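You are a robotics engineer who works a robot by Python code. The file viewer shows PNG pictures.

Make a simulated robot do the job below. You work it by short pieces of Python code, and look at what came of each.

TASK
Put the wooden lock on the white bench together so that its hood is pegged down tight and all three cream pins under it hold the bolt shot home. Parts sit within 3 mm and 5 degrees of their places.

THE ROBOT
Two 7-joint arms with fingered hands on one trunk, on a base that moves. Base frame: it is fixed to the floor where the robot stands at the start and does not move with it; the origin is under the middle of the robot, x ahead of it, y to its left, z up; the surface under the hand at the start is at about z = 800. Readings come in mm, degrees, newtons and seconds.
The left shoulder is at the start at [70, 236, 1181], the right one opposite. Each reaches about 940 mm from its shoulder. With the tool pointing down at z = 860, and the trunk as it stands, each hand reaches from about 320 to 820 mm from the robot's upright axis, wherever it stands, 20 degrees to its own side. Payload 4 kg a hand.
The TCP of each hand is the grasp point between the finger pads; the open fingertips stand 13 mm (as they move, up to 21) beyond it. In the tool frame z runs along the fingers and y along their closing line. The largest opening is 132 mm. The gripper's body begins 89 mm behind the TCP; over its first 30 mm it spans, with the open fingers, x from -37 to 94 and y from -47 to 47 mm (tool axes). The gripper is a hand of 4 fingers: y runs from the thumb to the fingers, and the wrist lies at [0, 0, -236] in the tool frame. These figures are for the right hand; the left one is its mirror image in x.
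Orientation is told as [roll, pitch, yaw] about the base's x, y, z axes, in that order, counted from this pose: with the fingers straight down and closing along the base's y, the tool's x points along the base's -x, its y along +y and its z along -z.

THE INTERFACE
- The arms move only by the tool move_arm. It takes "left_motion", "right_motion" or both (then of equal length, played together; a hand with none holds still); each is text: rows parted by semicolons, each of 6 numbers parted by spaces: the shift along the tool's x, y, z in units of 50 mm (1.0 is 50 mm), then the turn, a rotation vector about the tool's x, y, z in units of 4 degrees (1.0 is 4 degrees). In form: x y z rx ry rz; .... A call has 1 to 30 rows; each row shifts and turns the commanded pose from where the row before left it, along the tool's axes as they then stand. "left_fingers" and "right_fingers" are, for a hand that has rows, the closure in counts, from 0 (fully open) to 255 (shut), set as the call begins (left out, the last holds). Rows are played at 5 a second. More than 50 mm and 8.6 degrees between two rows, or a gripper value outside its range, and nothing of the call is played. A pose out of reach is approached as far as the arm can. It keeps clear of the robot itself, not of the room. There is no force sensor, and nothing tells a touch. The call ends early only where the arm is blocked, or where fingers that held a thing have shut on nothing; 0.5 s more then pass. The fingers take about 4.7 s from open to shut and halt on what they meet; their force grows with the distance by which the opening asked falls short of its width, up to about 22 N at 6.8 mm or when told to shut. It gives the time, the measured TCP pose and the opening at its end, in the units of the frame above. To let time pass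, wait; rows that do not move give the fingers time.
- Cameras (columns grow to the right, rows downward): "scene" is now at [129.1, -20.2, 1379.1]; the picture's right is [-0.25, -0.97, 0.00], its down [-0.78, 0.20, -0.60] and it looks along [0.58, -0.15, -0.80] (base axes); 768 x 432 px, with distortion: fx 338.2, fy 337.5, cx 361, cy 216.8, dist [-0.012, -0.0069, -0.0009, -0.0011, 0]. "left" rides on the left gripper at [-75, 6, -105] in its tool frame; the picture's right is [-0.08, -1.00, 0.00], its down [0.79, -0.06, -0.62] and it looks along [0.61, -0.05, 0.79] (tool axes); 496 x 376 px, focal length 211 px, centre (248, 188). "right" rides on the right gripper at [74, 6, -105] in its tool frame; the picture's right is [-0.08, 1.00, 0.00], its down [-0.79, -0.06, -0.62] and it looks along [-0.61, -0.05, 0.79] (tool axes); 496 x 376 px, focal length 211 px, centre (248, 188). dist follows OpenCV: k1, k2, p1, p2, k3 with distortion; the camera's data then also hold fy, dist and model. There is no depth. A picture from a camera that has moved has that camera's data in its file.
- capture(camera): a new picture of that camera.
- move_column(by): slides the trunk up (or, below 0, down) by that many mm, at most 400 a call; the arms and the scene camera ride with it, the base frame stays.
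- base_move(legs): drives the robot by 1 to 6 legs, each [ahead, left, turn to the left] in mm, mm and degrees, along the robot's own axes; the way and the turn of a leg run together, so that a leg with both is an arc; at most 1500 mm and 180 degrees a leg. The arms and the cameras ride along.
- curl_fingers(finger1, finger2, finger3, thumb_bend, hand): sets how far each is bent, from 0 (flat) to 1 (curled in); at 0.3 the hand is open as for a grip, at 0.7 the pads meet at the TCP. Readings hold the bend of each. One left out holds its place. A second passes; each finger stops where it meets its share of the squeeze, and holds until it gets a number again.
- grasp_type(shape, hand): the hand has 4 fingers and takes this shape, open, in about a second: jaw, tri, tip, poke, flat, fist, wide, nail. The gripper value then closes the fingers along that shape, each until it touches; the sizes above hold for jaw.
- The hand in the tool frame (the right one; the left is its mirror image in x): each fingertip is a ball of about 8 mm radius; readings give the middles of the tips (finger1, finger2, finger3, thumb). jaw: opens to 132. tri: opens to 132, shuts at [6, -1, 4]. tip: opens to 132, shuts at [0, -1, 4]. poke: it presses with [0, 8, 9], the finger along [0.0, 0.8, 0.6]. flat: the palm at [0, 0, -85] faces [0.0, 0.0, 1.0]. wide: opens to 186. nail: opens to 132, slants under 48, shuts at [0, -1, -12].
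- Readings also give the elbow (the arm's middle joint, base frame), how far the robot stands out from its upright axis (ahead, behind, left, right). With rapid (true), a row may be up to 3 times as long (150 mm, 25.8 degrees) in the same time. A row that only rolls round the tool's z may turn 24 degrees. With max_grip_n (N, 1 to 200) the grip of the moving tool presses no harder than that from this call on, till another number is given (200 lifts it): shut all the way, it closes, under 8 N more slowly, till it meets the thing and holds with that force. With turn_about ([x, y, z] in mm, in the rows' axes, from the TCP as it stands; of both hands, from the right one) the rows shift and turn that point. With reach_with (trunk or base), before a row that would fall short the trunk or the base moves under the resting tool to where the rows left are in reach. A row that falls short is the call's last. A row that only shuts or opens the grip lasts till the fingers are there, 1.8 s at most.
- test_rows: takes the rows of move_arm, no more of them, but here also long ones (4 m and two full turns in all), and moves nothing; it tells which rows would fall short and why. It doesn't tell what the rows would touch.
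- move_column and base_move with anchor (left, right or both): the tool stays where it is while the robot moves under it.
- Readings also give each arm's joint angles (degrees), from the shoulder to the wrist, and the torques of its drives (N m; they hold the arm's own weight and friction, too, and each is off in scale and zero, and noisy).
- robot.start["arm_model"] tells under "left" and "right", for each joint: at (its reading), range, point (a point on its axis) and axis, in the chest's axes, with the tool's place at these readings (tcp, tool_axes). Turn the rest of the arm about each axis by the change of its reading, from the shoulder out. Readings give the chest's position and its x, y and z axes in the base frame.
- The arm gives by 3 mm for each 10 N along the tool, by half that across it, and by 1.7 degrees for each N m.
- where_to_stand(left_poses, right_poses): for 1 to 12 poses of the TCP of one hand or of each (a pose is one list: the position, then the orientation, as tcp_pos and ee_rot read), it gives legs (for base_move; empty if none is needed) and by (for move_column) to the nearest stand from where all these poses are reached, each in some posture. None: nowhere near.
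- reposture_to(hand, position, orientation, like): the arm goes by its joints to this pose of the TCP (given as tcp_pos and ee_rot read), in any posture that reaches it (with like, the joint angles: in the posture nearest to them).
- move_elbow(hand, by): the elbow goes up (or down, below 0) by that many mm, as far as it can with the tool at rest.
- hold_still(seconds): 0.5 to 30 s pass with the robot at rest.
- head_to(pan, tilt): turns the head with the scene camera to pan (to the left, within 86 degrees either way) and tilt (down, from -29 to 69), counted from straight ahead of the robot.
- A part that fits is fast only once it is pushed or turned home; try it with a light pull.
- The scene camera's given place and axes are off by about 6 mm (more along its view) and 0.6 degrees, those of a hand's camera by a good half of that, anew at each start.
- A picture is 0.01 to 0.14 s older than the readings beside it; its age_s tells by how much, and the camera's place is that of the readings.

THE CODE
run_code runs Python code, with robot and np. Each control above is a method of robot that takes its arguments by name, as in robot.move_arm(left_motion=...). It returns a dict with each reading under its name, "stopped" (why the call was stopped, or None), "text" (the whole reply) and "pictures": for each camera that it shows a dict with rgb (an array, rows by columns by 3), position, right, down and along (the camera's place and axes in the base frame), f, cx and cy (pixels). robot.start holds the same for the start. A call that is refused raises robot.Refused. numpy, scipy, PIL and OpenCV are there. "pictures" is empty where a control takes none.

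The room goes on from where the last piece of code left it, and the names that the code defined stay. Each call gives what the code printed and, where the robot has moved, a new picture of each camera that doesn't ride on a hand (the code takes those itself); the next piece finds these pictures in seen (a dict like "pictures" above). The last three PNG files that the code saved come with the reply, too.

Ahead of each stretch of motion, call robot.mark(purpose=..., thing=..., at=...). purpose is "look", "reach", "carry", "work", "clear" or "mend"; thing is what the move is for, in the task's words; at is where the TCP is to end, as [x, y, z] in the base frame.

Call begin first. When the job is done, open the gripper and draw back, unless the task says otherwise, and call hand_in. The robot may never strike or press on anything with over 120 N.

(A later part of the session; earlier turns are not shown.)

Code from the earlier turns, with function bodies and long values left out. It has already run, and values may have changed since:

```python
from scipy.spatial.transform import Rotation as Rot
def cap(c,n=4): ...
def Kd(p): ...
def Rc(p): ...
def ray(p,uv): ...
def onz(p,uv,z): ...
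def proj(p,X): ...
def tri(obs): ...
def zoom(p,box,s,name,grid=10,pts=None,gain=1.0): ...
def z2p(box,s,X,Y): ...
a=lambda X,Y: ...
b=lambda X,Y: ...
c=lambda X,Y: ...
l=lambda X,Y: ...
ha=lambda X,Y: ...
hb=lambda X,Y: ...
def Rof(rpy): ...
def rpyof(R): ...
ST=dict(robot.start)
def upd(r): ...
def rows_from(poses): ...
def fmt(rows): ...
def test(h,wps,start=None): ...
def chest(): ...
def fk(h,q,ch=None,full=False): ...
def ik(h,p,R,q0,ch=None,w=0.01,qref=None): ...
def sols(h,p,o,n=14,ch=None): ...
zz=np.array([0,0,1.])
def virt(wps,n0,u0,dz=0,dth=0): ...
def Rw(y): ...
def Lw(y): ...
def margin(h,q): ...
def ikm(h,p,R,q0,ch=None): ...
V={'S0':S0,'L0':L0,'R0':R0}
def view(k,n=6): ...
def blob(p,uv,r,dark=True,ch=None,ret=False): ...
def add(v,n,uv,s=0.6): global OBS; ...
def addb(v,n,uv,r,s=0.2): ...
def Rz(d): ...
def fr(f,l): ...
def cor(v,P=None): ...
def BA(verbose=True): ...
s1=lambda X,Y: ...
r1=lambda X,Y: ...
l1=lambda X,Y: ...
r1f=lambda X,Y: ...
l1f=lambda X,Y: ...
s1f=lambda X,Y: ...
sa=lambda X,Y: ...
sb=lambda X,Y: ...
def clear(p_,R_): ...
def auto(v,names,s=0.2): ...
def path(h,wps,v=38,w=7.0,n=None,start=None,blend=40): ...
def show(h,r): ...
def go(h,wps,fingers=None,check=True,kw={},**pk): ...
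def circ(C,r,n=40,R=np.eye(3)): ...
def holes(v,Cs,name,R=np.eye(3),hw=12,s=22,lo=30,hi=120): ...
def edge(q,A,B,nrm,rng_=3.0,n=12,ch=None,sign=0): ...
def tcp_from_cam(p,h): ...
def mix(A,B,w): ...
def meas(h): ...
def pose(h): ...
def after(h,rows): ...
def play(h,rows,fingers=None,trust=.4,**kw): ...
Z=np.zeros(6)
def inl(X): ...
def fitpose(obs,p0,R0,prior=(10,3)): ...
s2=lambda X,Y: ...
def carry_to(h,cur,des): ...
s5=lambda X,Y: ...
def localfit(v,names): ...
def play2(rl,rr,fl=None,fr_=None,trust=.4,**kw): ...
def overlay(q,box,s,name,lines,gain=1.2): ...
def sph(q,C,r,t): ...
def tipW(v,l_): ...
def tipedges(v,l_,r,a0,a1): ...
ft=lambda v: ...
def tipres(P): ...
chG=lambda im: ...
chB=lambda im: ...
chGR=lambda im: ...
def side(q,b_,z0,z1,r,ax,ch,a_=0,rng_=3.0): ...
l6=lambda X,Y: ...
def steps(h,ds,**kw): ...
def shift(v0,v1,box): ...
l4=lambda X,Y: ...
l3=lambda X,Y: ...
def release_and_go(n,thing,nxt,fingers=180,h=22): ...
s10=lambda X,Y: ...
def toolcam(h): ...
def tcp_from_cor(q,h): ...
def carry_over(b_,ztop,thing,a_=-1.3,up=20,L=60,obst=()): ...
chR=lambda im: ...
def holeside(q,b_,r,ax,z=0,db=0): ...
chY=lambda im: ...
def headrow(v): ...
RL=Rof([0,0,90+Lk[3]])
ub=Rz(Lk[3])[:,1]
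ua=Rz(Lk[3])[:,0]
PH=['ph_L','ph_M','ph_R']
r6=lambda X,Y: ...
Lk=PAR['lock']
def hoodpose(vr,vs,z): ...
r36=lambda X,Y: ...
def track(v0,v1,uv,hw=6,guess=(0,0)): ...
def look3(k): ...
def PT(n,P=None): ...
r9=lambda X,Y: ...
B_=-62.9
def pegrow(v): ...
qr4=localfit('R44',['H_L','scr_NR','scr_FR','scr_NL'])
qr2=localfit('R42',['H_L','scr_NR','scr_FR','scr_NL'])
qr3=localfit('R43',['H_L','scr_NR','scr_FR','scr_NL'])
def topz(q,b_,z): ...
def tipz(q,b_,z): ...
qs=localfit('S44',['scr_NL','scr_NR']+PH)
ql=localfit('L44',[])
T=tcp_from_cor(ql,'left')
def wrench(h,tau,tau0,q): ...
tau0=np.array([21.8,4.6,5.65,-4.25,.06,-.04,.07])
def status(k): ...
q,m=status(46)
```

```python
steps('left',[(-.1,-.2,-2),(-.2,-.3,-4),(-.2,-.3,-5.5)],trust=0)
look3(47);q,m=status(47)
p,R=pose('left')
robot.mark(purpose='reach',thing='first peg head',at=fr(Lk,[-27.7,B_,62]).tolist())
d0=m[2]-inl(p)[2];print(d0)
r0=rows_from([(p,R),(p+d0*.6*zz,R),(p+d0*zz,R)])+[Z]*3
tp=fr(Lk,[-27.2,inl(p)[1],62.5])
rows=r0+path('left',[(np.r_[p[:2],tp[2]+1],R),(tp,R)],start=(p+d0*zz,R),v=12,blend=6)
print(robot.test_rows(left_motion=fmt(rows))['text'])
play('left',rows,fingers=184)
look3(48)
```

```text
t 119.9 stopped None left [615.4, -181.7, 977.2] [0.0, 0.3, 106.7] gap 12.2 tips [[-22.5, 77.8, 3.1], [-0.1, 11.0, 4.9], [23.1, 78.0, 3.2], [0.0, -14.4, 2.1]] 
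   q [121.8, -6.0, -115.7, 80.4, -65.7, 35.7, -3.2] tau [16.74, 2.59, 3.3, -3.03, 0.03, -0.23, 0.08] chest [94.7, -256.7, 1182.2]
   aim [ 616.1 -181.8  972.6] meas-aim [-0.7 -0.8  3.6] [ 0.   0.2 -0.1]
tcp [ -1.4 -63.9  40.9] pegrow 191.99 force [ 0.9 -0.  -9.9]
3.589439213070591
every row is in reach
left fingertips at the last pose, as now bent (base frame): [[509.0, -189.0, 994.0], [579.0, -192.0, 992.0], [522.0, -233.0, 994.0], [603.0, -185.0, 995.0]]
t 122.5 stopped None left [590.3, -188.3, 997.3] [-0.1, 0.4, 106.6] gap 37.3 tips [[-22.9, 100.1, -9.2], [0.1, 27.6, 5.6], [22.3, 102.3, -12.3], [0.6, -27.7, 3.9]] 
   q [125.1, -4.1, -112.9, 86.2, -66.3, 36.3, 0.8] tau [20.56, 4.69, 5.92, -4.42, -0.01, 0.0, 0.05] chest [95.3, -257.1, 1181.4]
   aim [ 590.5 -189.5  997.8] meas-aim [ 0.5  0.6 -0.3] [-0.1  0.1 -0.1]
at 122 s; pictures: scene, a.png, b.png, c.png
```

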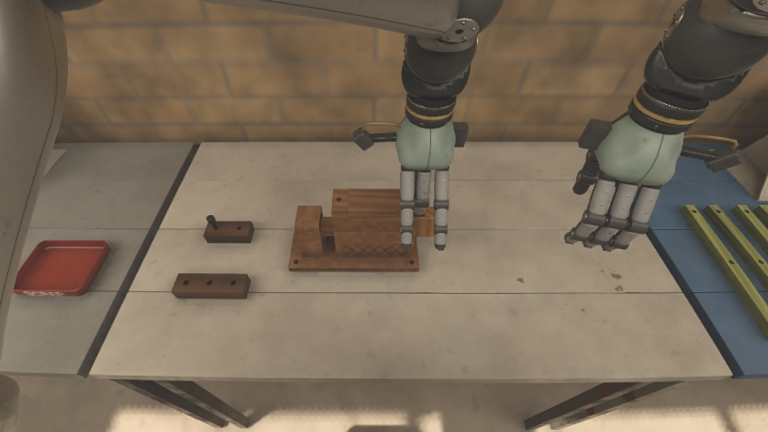

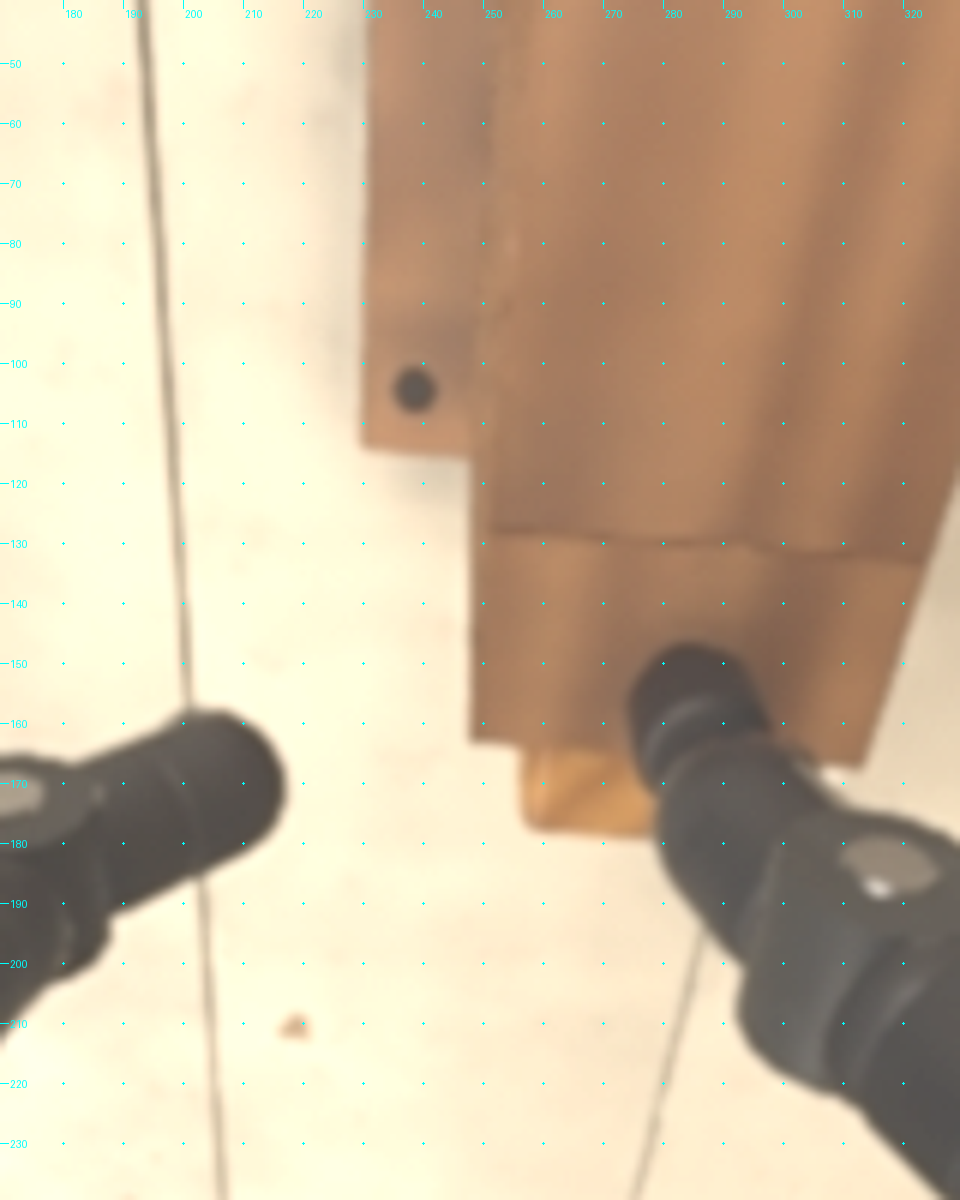

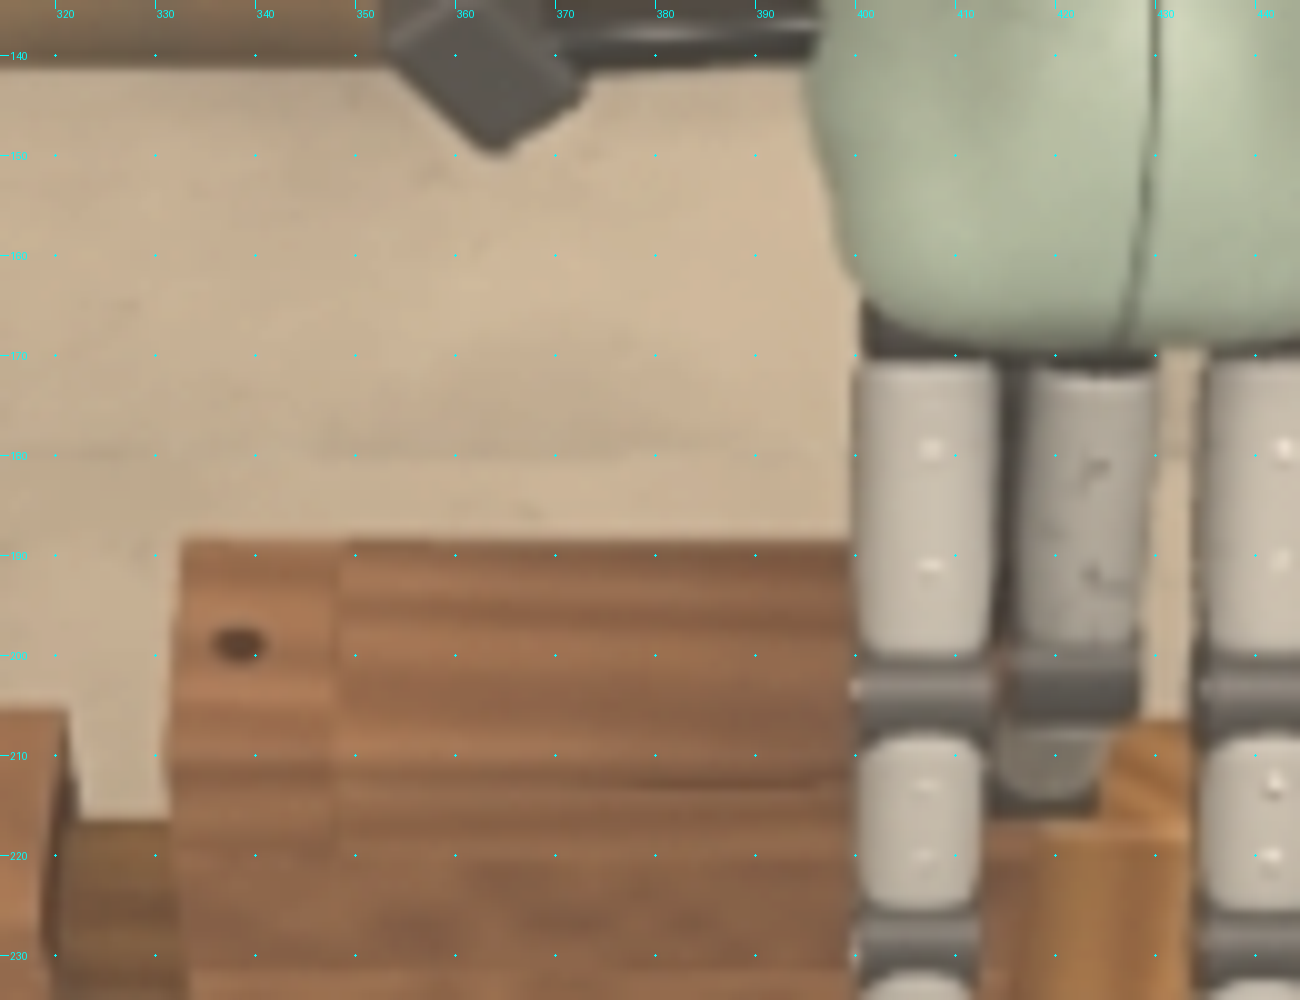

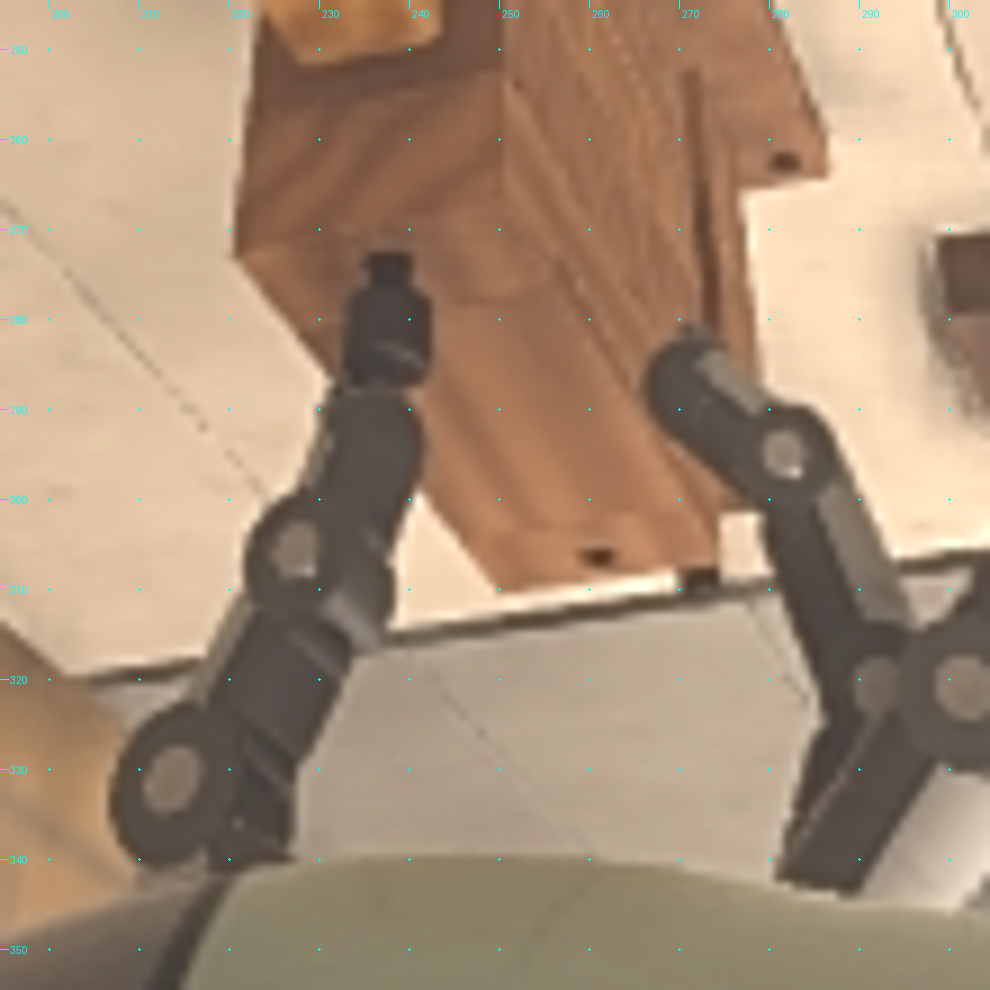

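```python
robot.mark(purpose='work',thing='first peg',at=fr(Lk,[-27.2,B_,51]).tolist())
tau0=np.array([21.0,4.4,5.9,-4.2,.04,-.03,.06])
steps('left',[(-.3,0,-3),(-.5,0,-6),(-.5,0,-9),(-.5,0,-12),(-.5,0,-14.5),(-.5,0,-16.5),(-.5,0,-18)],trust=0)
look3(49);q,m=status(49)
zoom(V['R49'],(215,250,260,300),18,'b.png',grid=5,gain=1.8)
```

```text
t 123.9 stopped None left [592.1, -188.4, 988.2] [-1.1, 0.5, 106.9] gap 38.5 tips [[-22.9, 100.1, -9.2], [0.1, 27.6, 5.6], [22.3, 102.3, -12.3], [0.4, -28.3, 2.7]] 
   q [123.9, -4.0, -112.9, 87.1, -65.6, 33.8, 1.8] tau [12.07, 1.27, 3.44, -0.54, 0.65, 0.65, 0.05] chest [94.1, -256.4, 1180.6]
   aim [ 590.2 -189.4  979.7] meas-aim [2.1 0.6 7.6] [-1.   0.2  0.2]
tcp [-25.3 -63.2  52. ] pegrow 202.59 force [ -2.5  -2.3 -16.9]
at 124 s; pictures: scene, a.png, c.png, b.png
```

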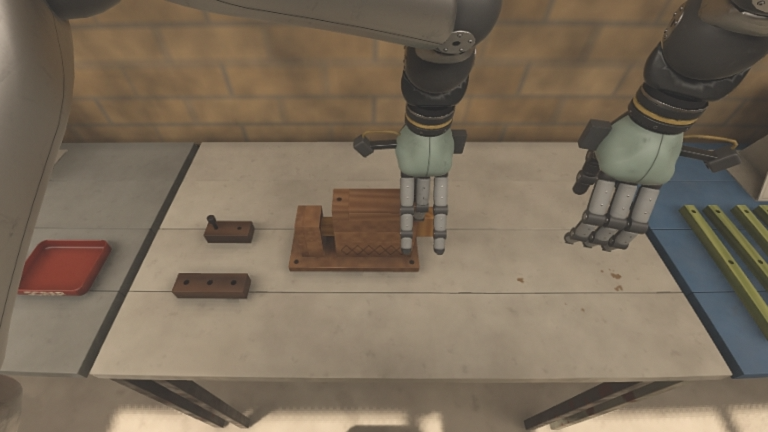

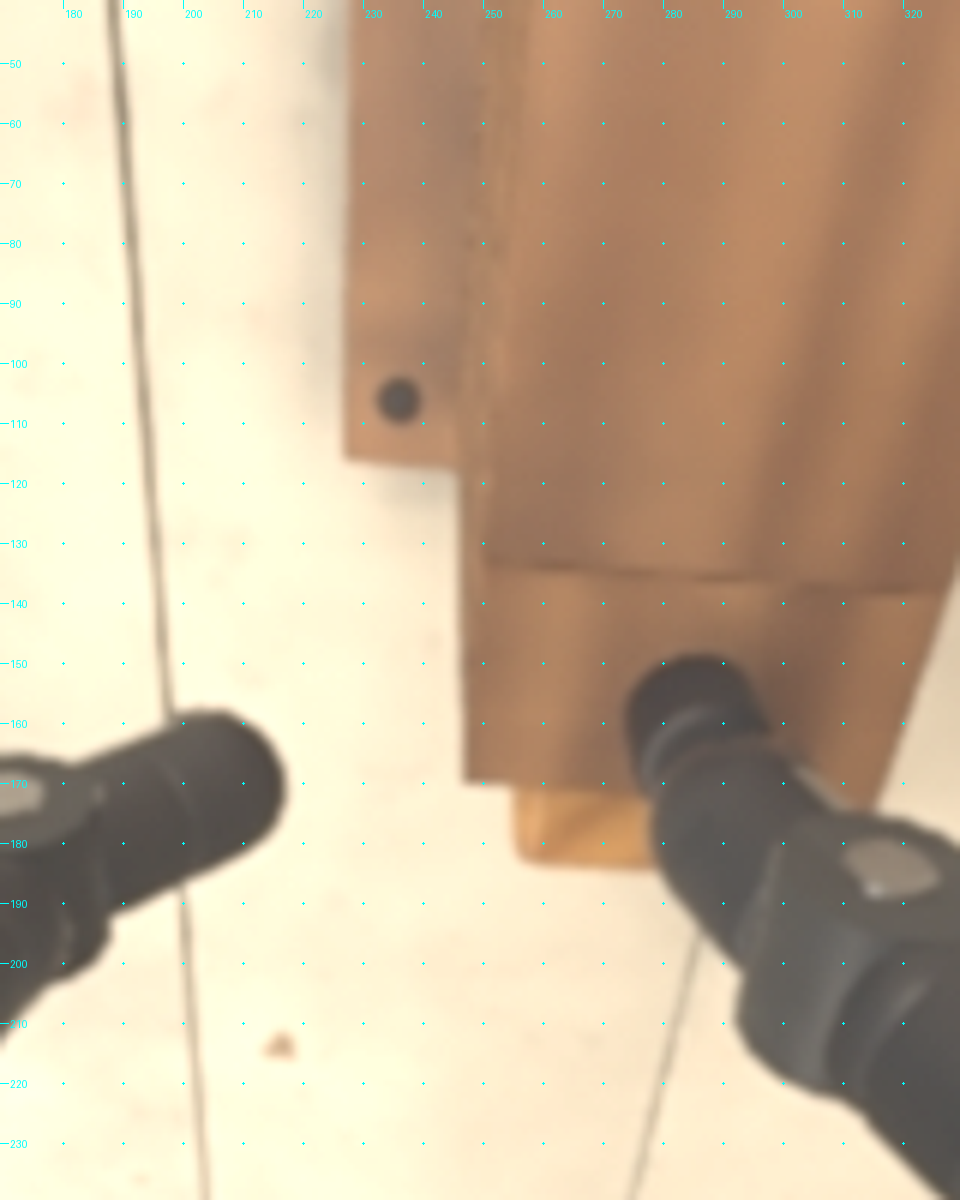

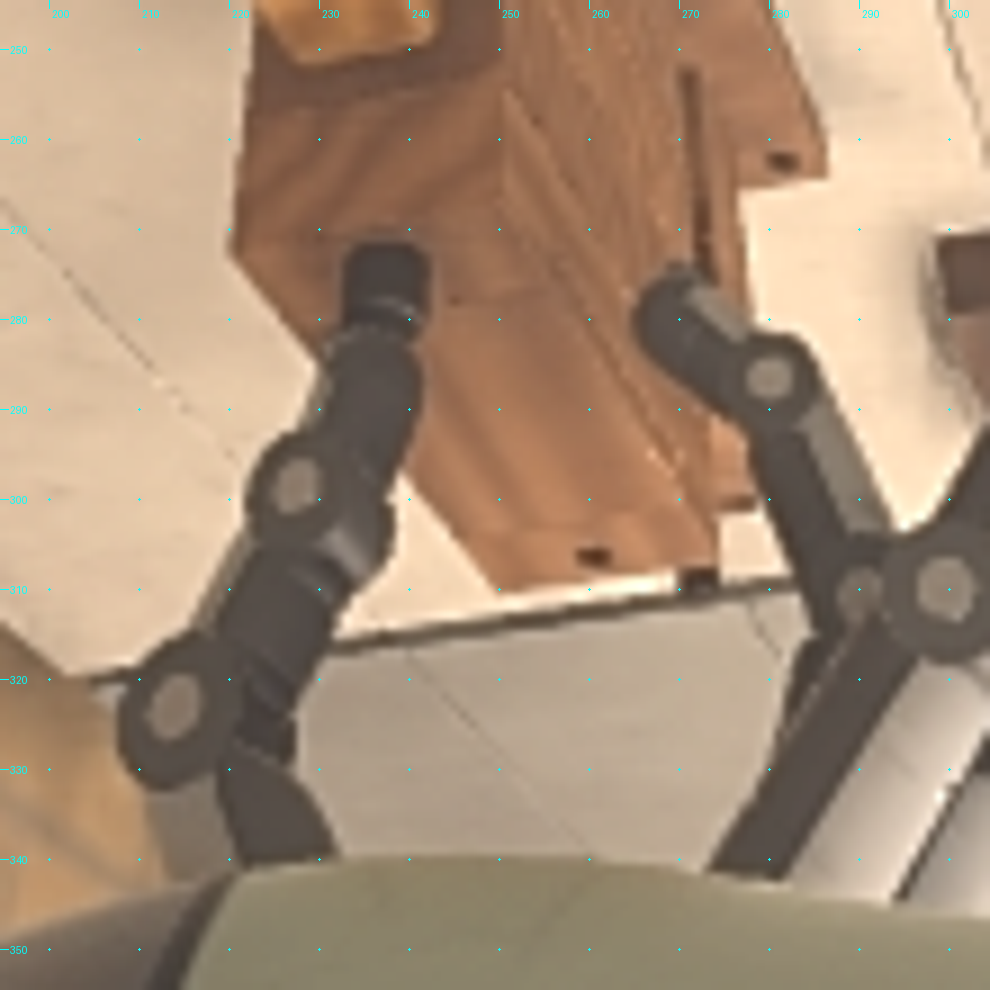

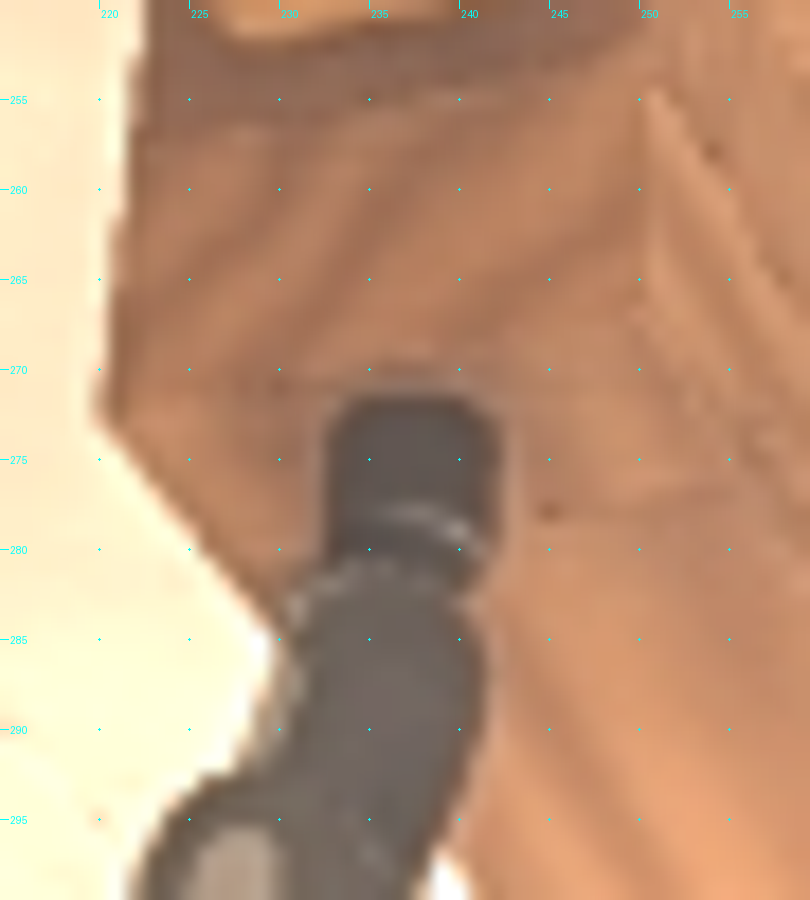

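```python
steps('left',[(-.3,0,-1.5),(-.6,0,-3)],trust=0)
look3(50);q,m=status(50)
def rowedge(v,box,sign):
    x0,y0,x1,y1=box;g=V[v]['rgb'].astype(float)[y0:y1,x0:x1,0].mean(1);d=sign*np.gradient(g);i=np.clip(d.argmax(),1,len(d)-2);w=np.maximum(d[i-1:i+2],0);return round(y0+float((np.arange(i-1,i+2)*w).sum()/w.sum()),2)
for k in(49,50): print(k,'peg bottom',rowedge('R%d'%k,(235,266,240,277),-1),'knob',rowedge('R%d'%k,(230,246,235,255),-1),'| L peg',rowedge('L%d'%k,(283,143,289,155),-1),'L hood end',rowedge('L%d'%k,(249,164,253,178),1))
```

```text
t 124.4 stopped None left [592.2, -188.3, 987.7] [-1.4, 0.5, 106.9] gap 38.8 tips [[-22.9, 100.1, -9.2], [0.1, 27.6, 5.6], [22.3, 102.3, -12.3], [-0.3, -27.0, 2.9]] 
   q [123.9, -3.9, -112.9, 87.4, -65.5, 33.3, 2.0] tau [9.3, 0.58, 1.82, 0.69, 0.47, 0.8, 0.08] chest [93.8, -256.7, 1180.7]
   aim [ 589.7 -189.6  976.7] meas-aim [ 2.5  0.2 10.6] [-1.4  0.3  0.2]
tcp [-25.5 -63.7  52. ] pegrow 202.61 force [ -2.8  -1.6 -22.8]
49 peg bottom 271.13 knob 251.05 | L peg 148.84 L hood end 170.2
50 peg bottom 271.14 knob 251.07 | L peg 148.97 L hood end 171.04
at 124 s; pictures: scene, a.png, b.png, c.png
```

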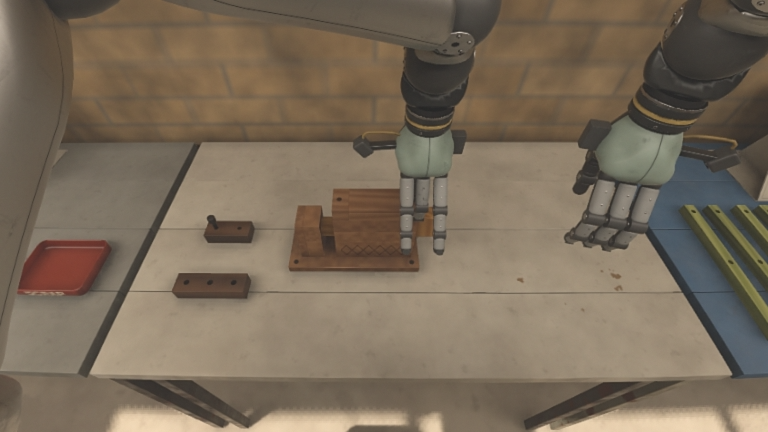

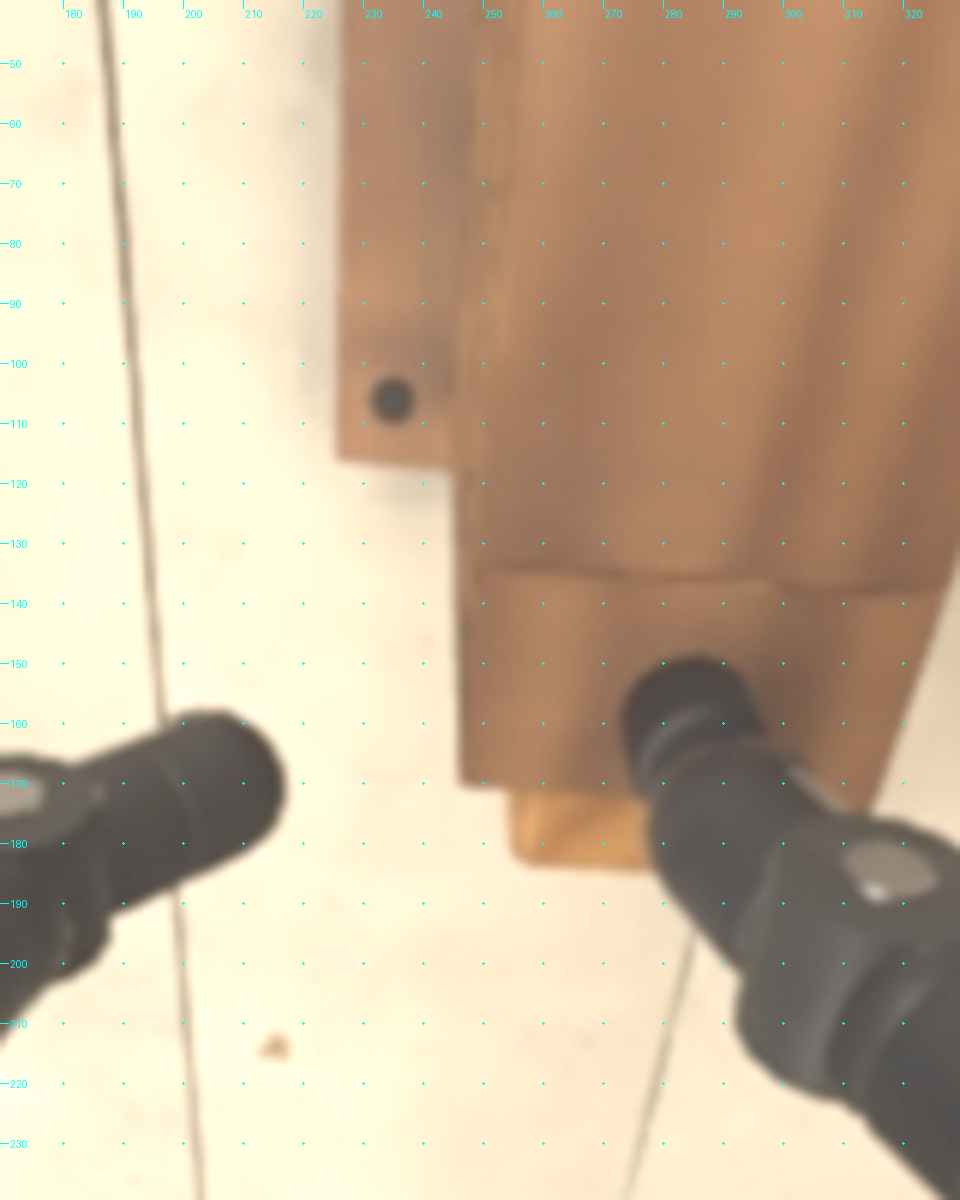

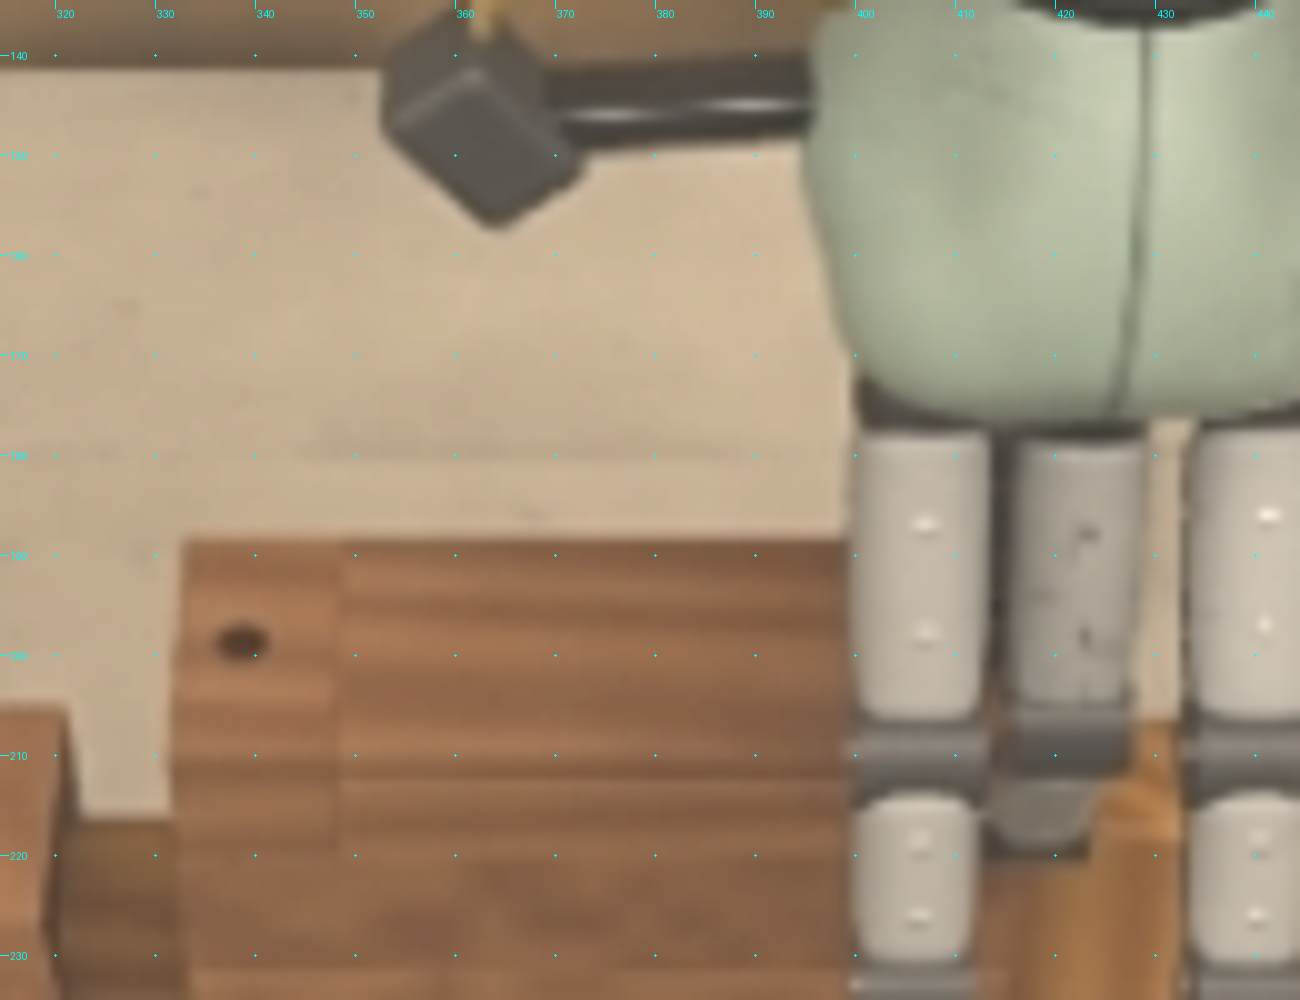

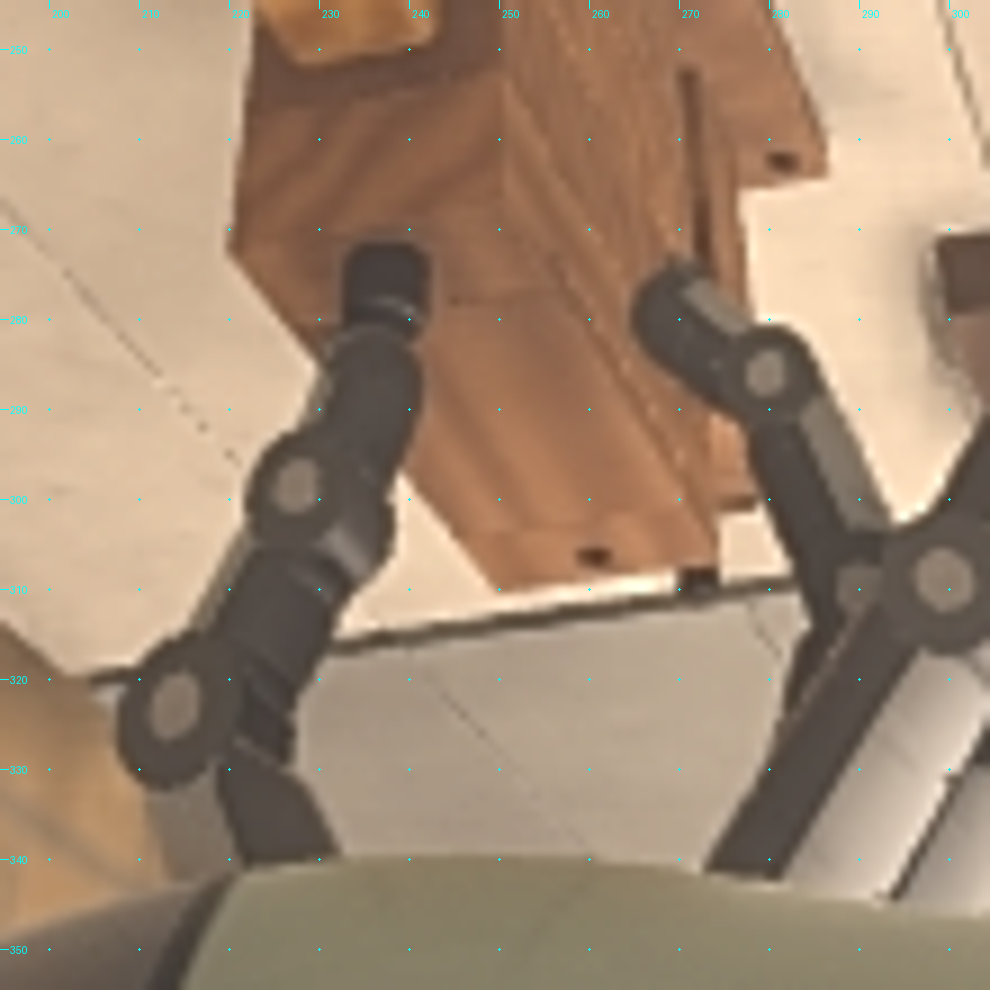

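```python
p,R=pose('left');X=PT('peg_L');l_=inl(X)
robot.mark(purpose='reach',thing='second peg',at=(X+[0,0,-2]).tolist())
go('left',[(p+[0,0,42],RL),(fr(Lk,[l_[0]*.6,230,66]),RL),(X+[0,0,75]-6*ub,RL),(X-1.3*ua+[0,0,22],RL)],v=34,blend=40)
look3(51)
qs=localfit('S51',['scr_NL','scr_NR']+PH);print('hood L hole',np.round(inl(onz(qs,blob(qs,proj(qs,PT('H_L'))[0],2.4),Lk[2]+26.3)),2))
```

```text
t 128.9 stopped None left [538.5, 211.6, 885.3] [0.0, -0.1, 106.7] gap 37.0 tips [[-22.9, 100.1, -9.2], [0.1, 27.6, 5.6], [22.3, 102.3, -12.3], [0.1, -28.3, 3.8]] 
   q [117.3, 42.3, -130.0, 93.9, -67.8, 18.2, -42.2] tau [21.49, -4.35, 7.18, -2.45, -0.08, 0.0, 0.09] chest [95.1, -255.3, 1180.9]
   aim [538.6 210.8 884.3] meas-aim [-0.2  0.7  0.8] [-0.  -0.1  0. ]
  localfit S51 [-0.0, 0.02, 0.02, -0.0, -0.0, 0.01] maxres 0.3
hood L hole [ 0.1 62.7 26.3]
at 129 s; pictures: scene, a.png, b.png, c.png
```

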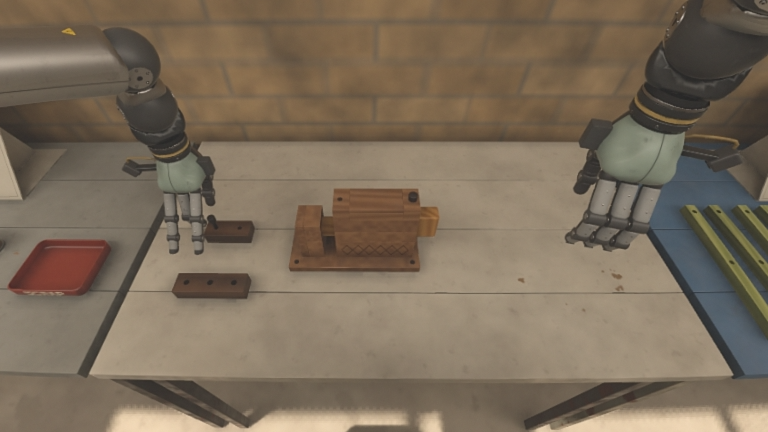

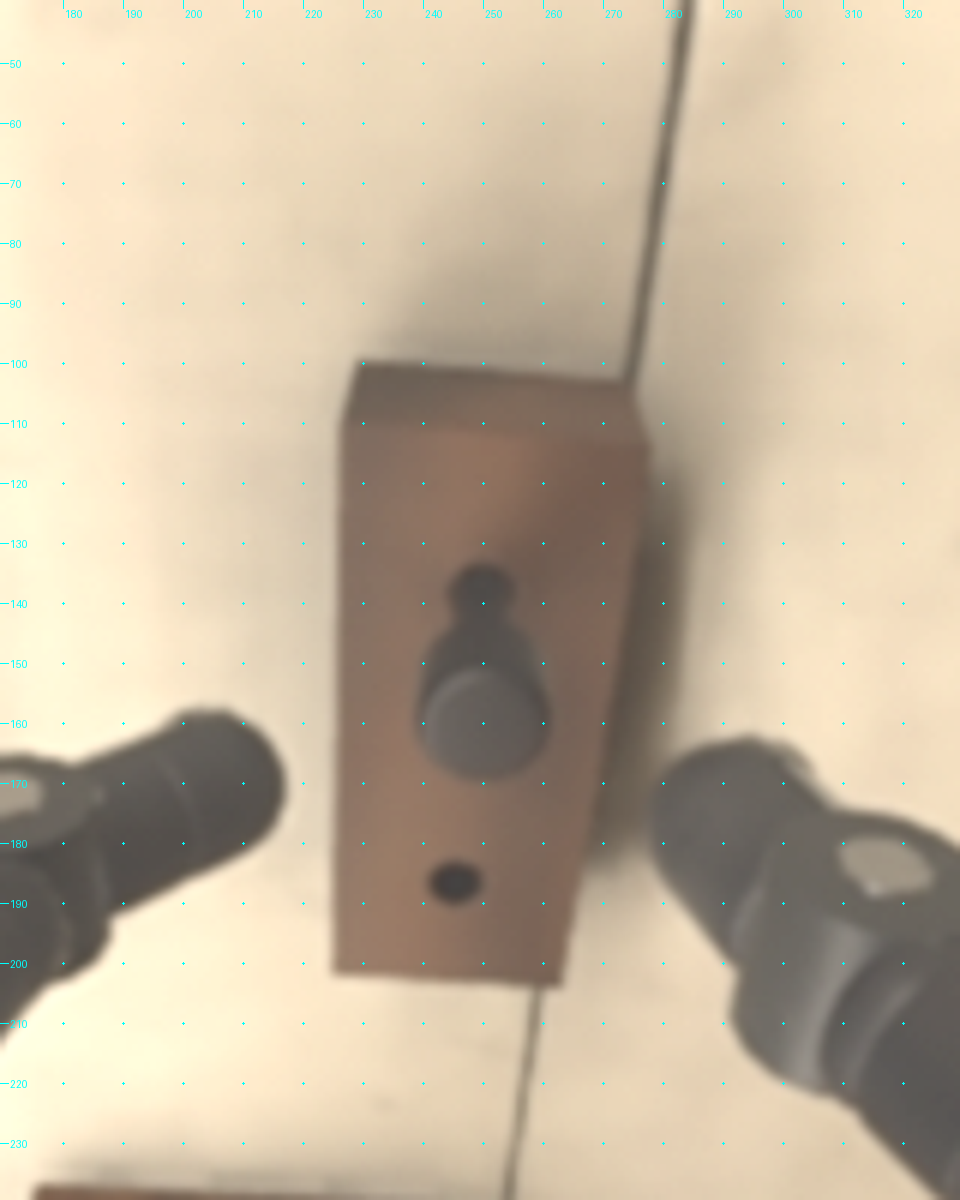

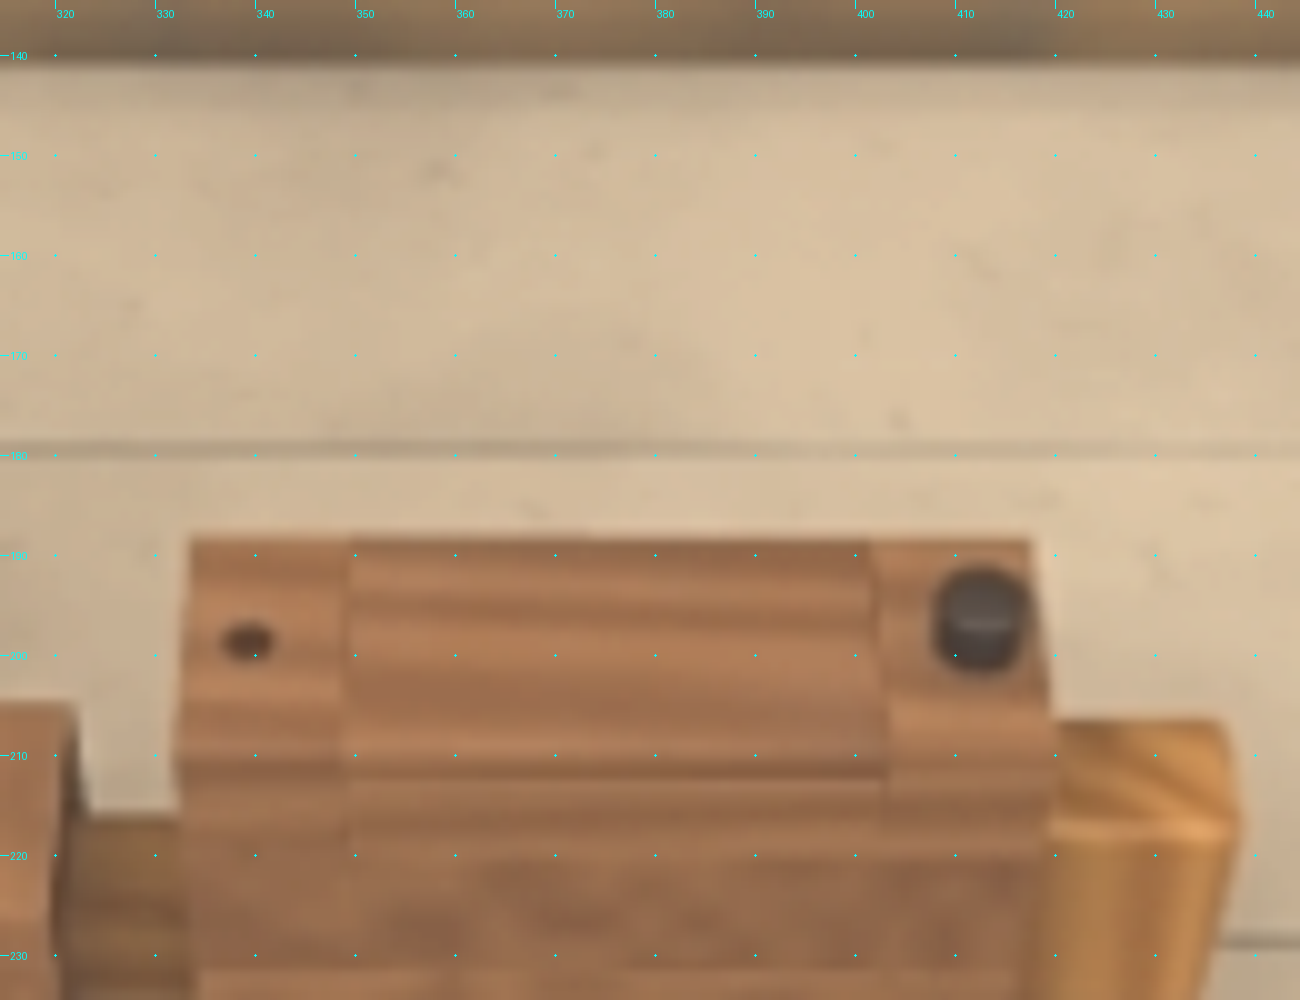

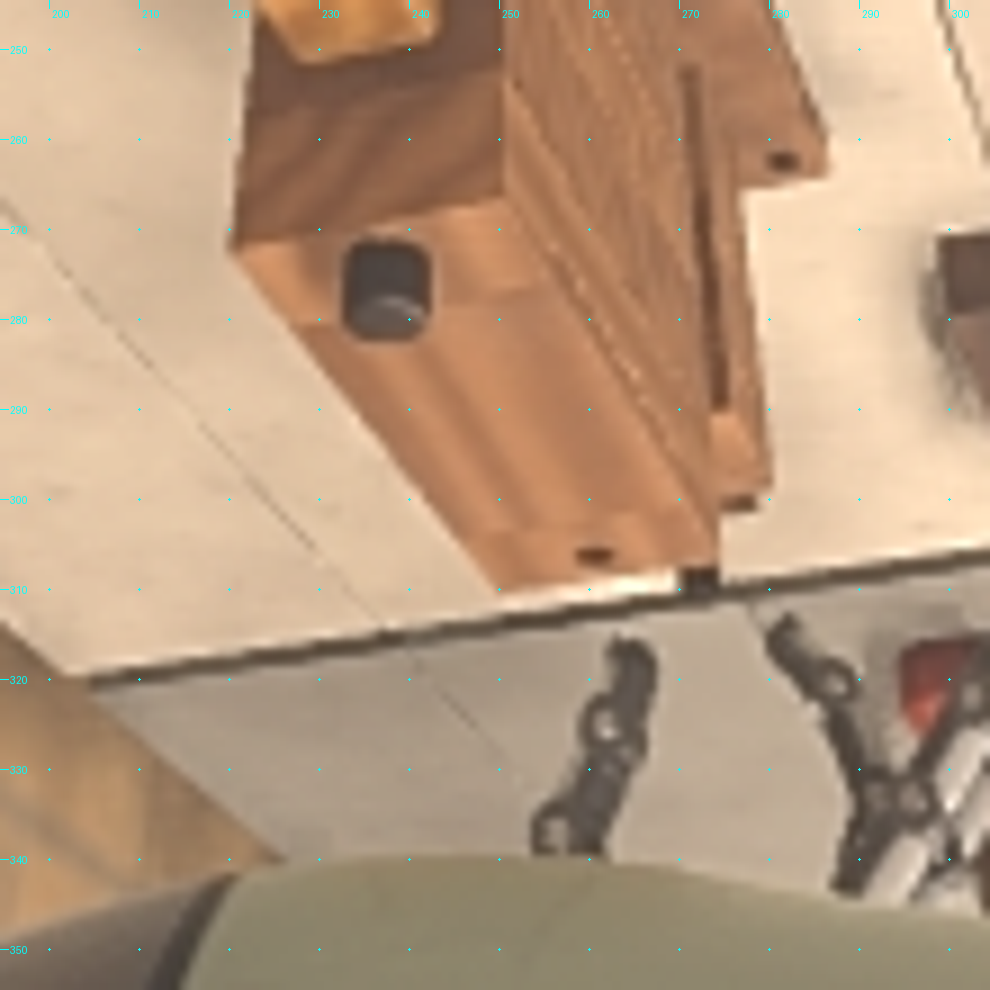

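```python
for n,xy in dict(grack_NLb=(357,359),grack_FLb=(631,381),grack_NRt=(331,974),grack_FRt=(563,988),peg_L=(485,722)).items(): add('L51',n,l6(*xy),.4)
ql=localfit('L51',['scr_NL','scr_FL']);T=tcp_from_cor(ql,'left');print(T[0],pose('left')[0])
X=onz(ql,l6(485,722),PT('peg_L')[2]);print(X,PT('peg_L'))
d=X-.9*ua+[0,0,-1.6]-T[0];print(d);assert np.abs(d[:2]).max()<4
p,R=pose('left');go('left',[(p+d,RL)],n=4)
L52=view('L52',4);print(pegrow('L52'),pegrow('L41'));zoom(L52,(170,100,330,240),7,'a.png',gain=1.6)
assert abs(pegrow('L52')-pegrow('L41'))<2
r=play('left',[Z],fingers=255,max_grip_n=20)
assert 9.5<r['left_finger_gap']<18
carry_over(62.7,92,'second peg',a_=-.9,L=55,up=14,obst=[(80,27)])
look3(53)
```

```text
localfit L51 [-0.38, 0.33, 0.25, -0.05, 0.01, -0.02] maxres 0.8
[538.2 210.8 884.9] [538.5 211.1 884.6]
[540.1 211.1 862.3] [539.9 211.2 862.3]
[  1.1  -0.  -24.2]
t 130.1 stopped None left [538.5, 210.4, 861.2] [0.0, -0.1, 106.7] gap 37.0 tips [[-22.9, 100.1, -9.2], [0.1, 27.6, 5.6], [22.3, 102.3, -12.3], [0.1, -28.3, 3.8]] 
   q [112.3, 43.1, -126.7, 92.8, -68.1, 14.8, -42.9] tau [22.18, -2.93, 7.22, -1.69, 0.08, -0.06, 0.09] chest [95.0, -255.0, 1181.9]
   aim [539.6 211.1 860.4] meas-aim [-0.3 -1.4  0.5] [-0.  -0.1 -0. ]
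189.59 189.26
t 132.0 stopped None left [538.6, 210.6, 861.1] [0.0, -0.1, 106.7] gap 13.1 tips [[-22.7, 89.0, -1.8], [-0.3, 13.5, 4.1], [23.0, 93.9, -4.7], [0.7, -12.9, 3.2]] 
   q [112.3, 43.1, -126.7, 92.8, -68.1, 14.8, -42.9] tau [21.86, -3.64, 7.18, -1.83, -0.18, 0.06, 0.04] chest [95.0, -254.8, 1181.9]
   aim [539.5 210.5 860.6] meas-aim [-0.1 -0.7  0.2] [-0.  -0.1 -0. ]
clearance over 80 [11.5 23.8]
t 136.7 stopped None left [579.8, -59.4, 1028.0] [0.0, 0.3, 106.6] gap 13.1 tips [[-23.1, 85.9, 1.1], [-0.3, 13.5, 4.1], [22.9, 77.9, 3.7], [0.7, -12.9, 3.2]] 
   q [130.2, 12.2, -118.3, 95.4, -67.5, 37.1, -9.5] tau [20.86, 1.88, 5.94, -4.25, 0.13, -0.03, 0.0] chest [94.5, -255.6, 1180.5]
   aim [ 579.5  -61.2 1027.3] meas-aim [0.6 1.4 0.3] [-0.   0.3 -0. ]
at 137 s; pictures: scene, a.png, b.png, c.png
```

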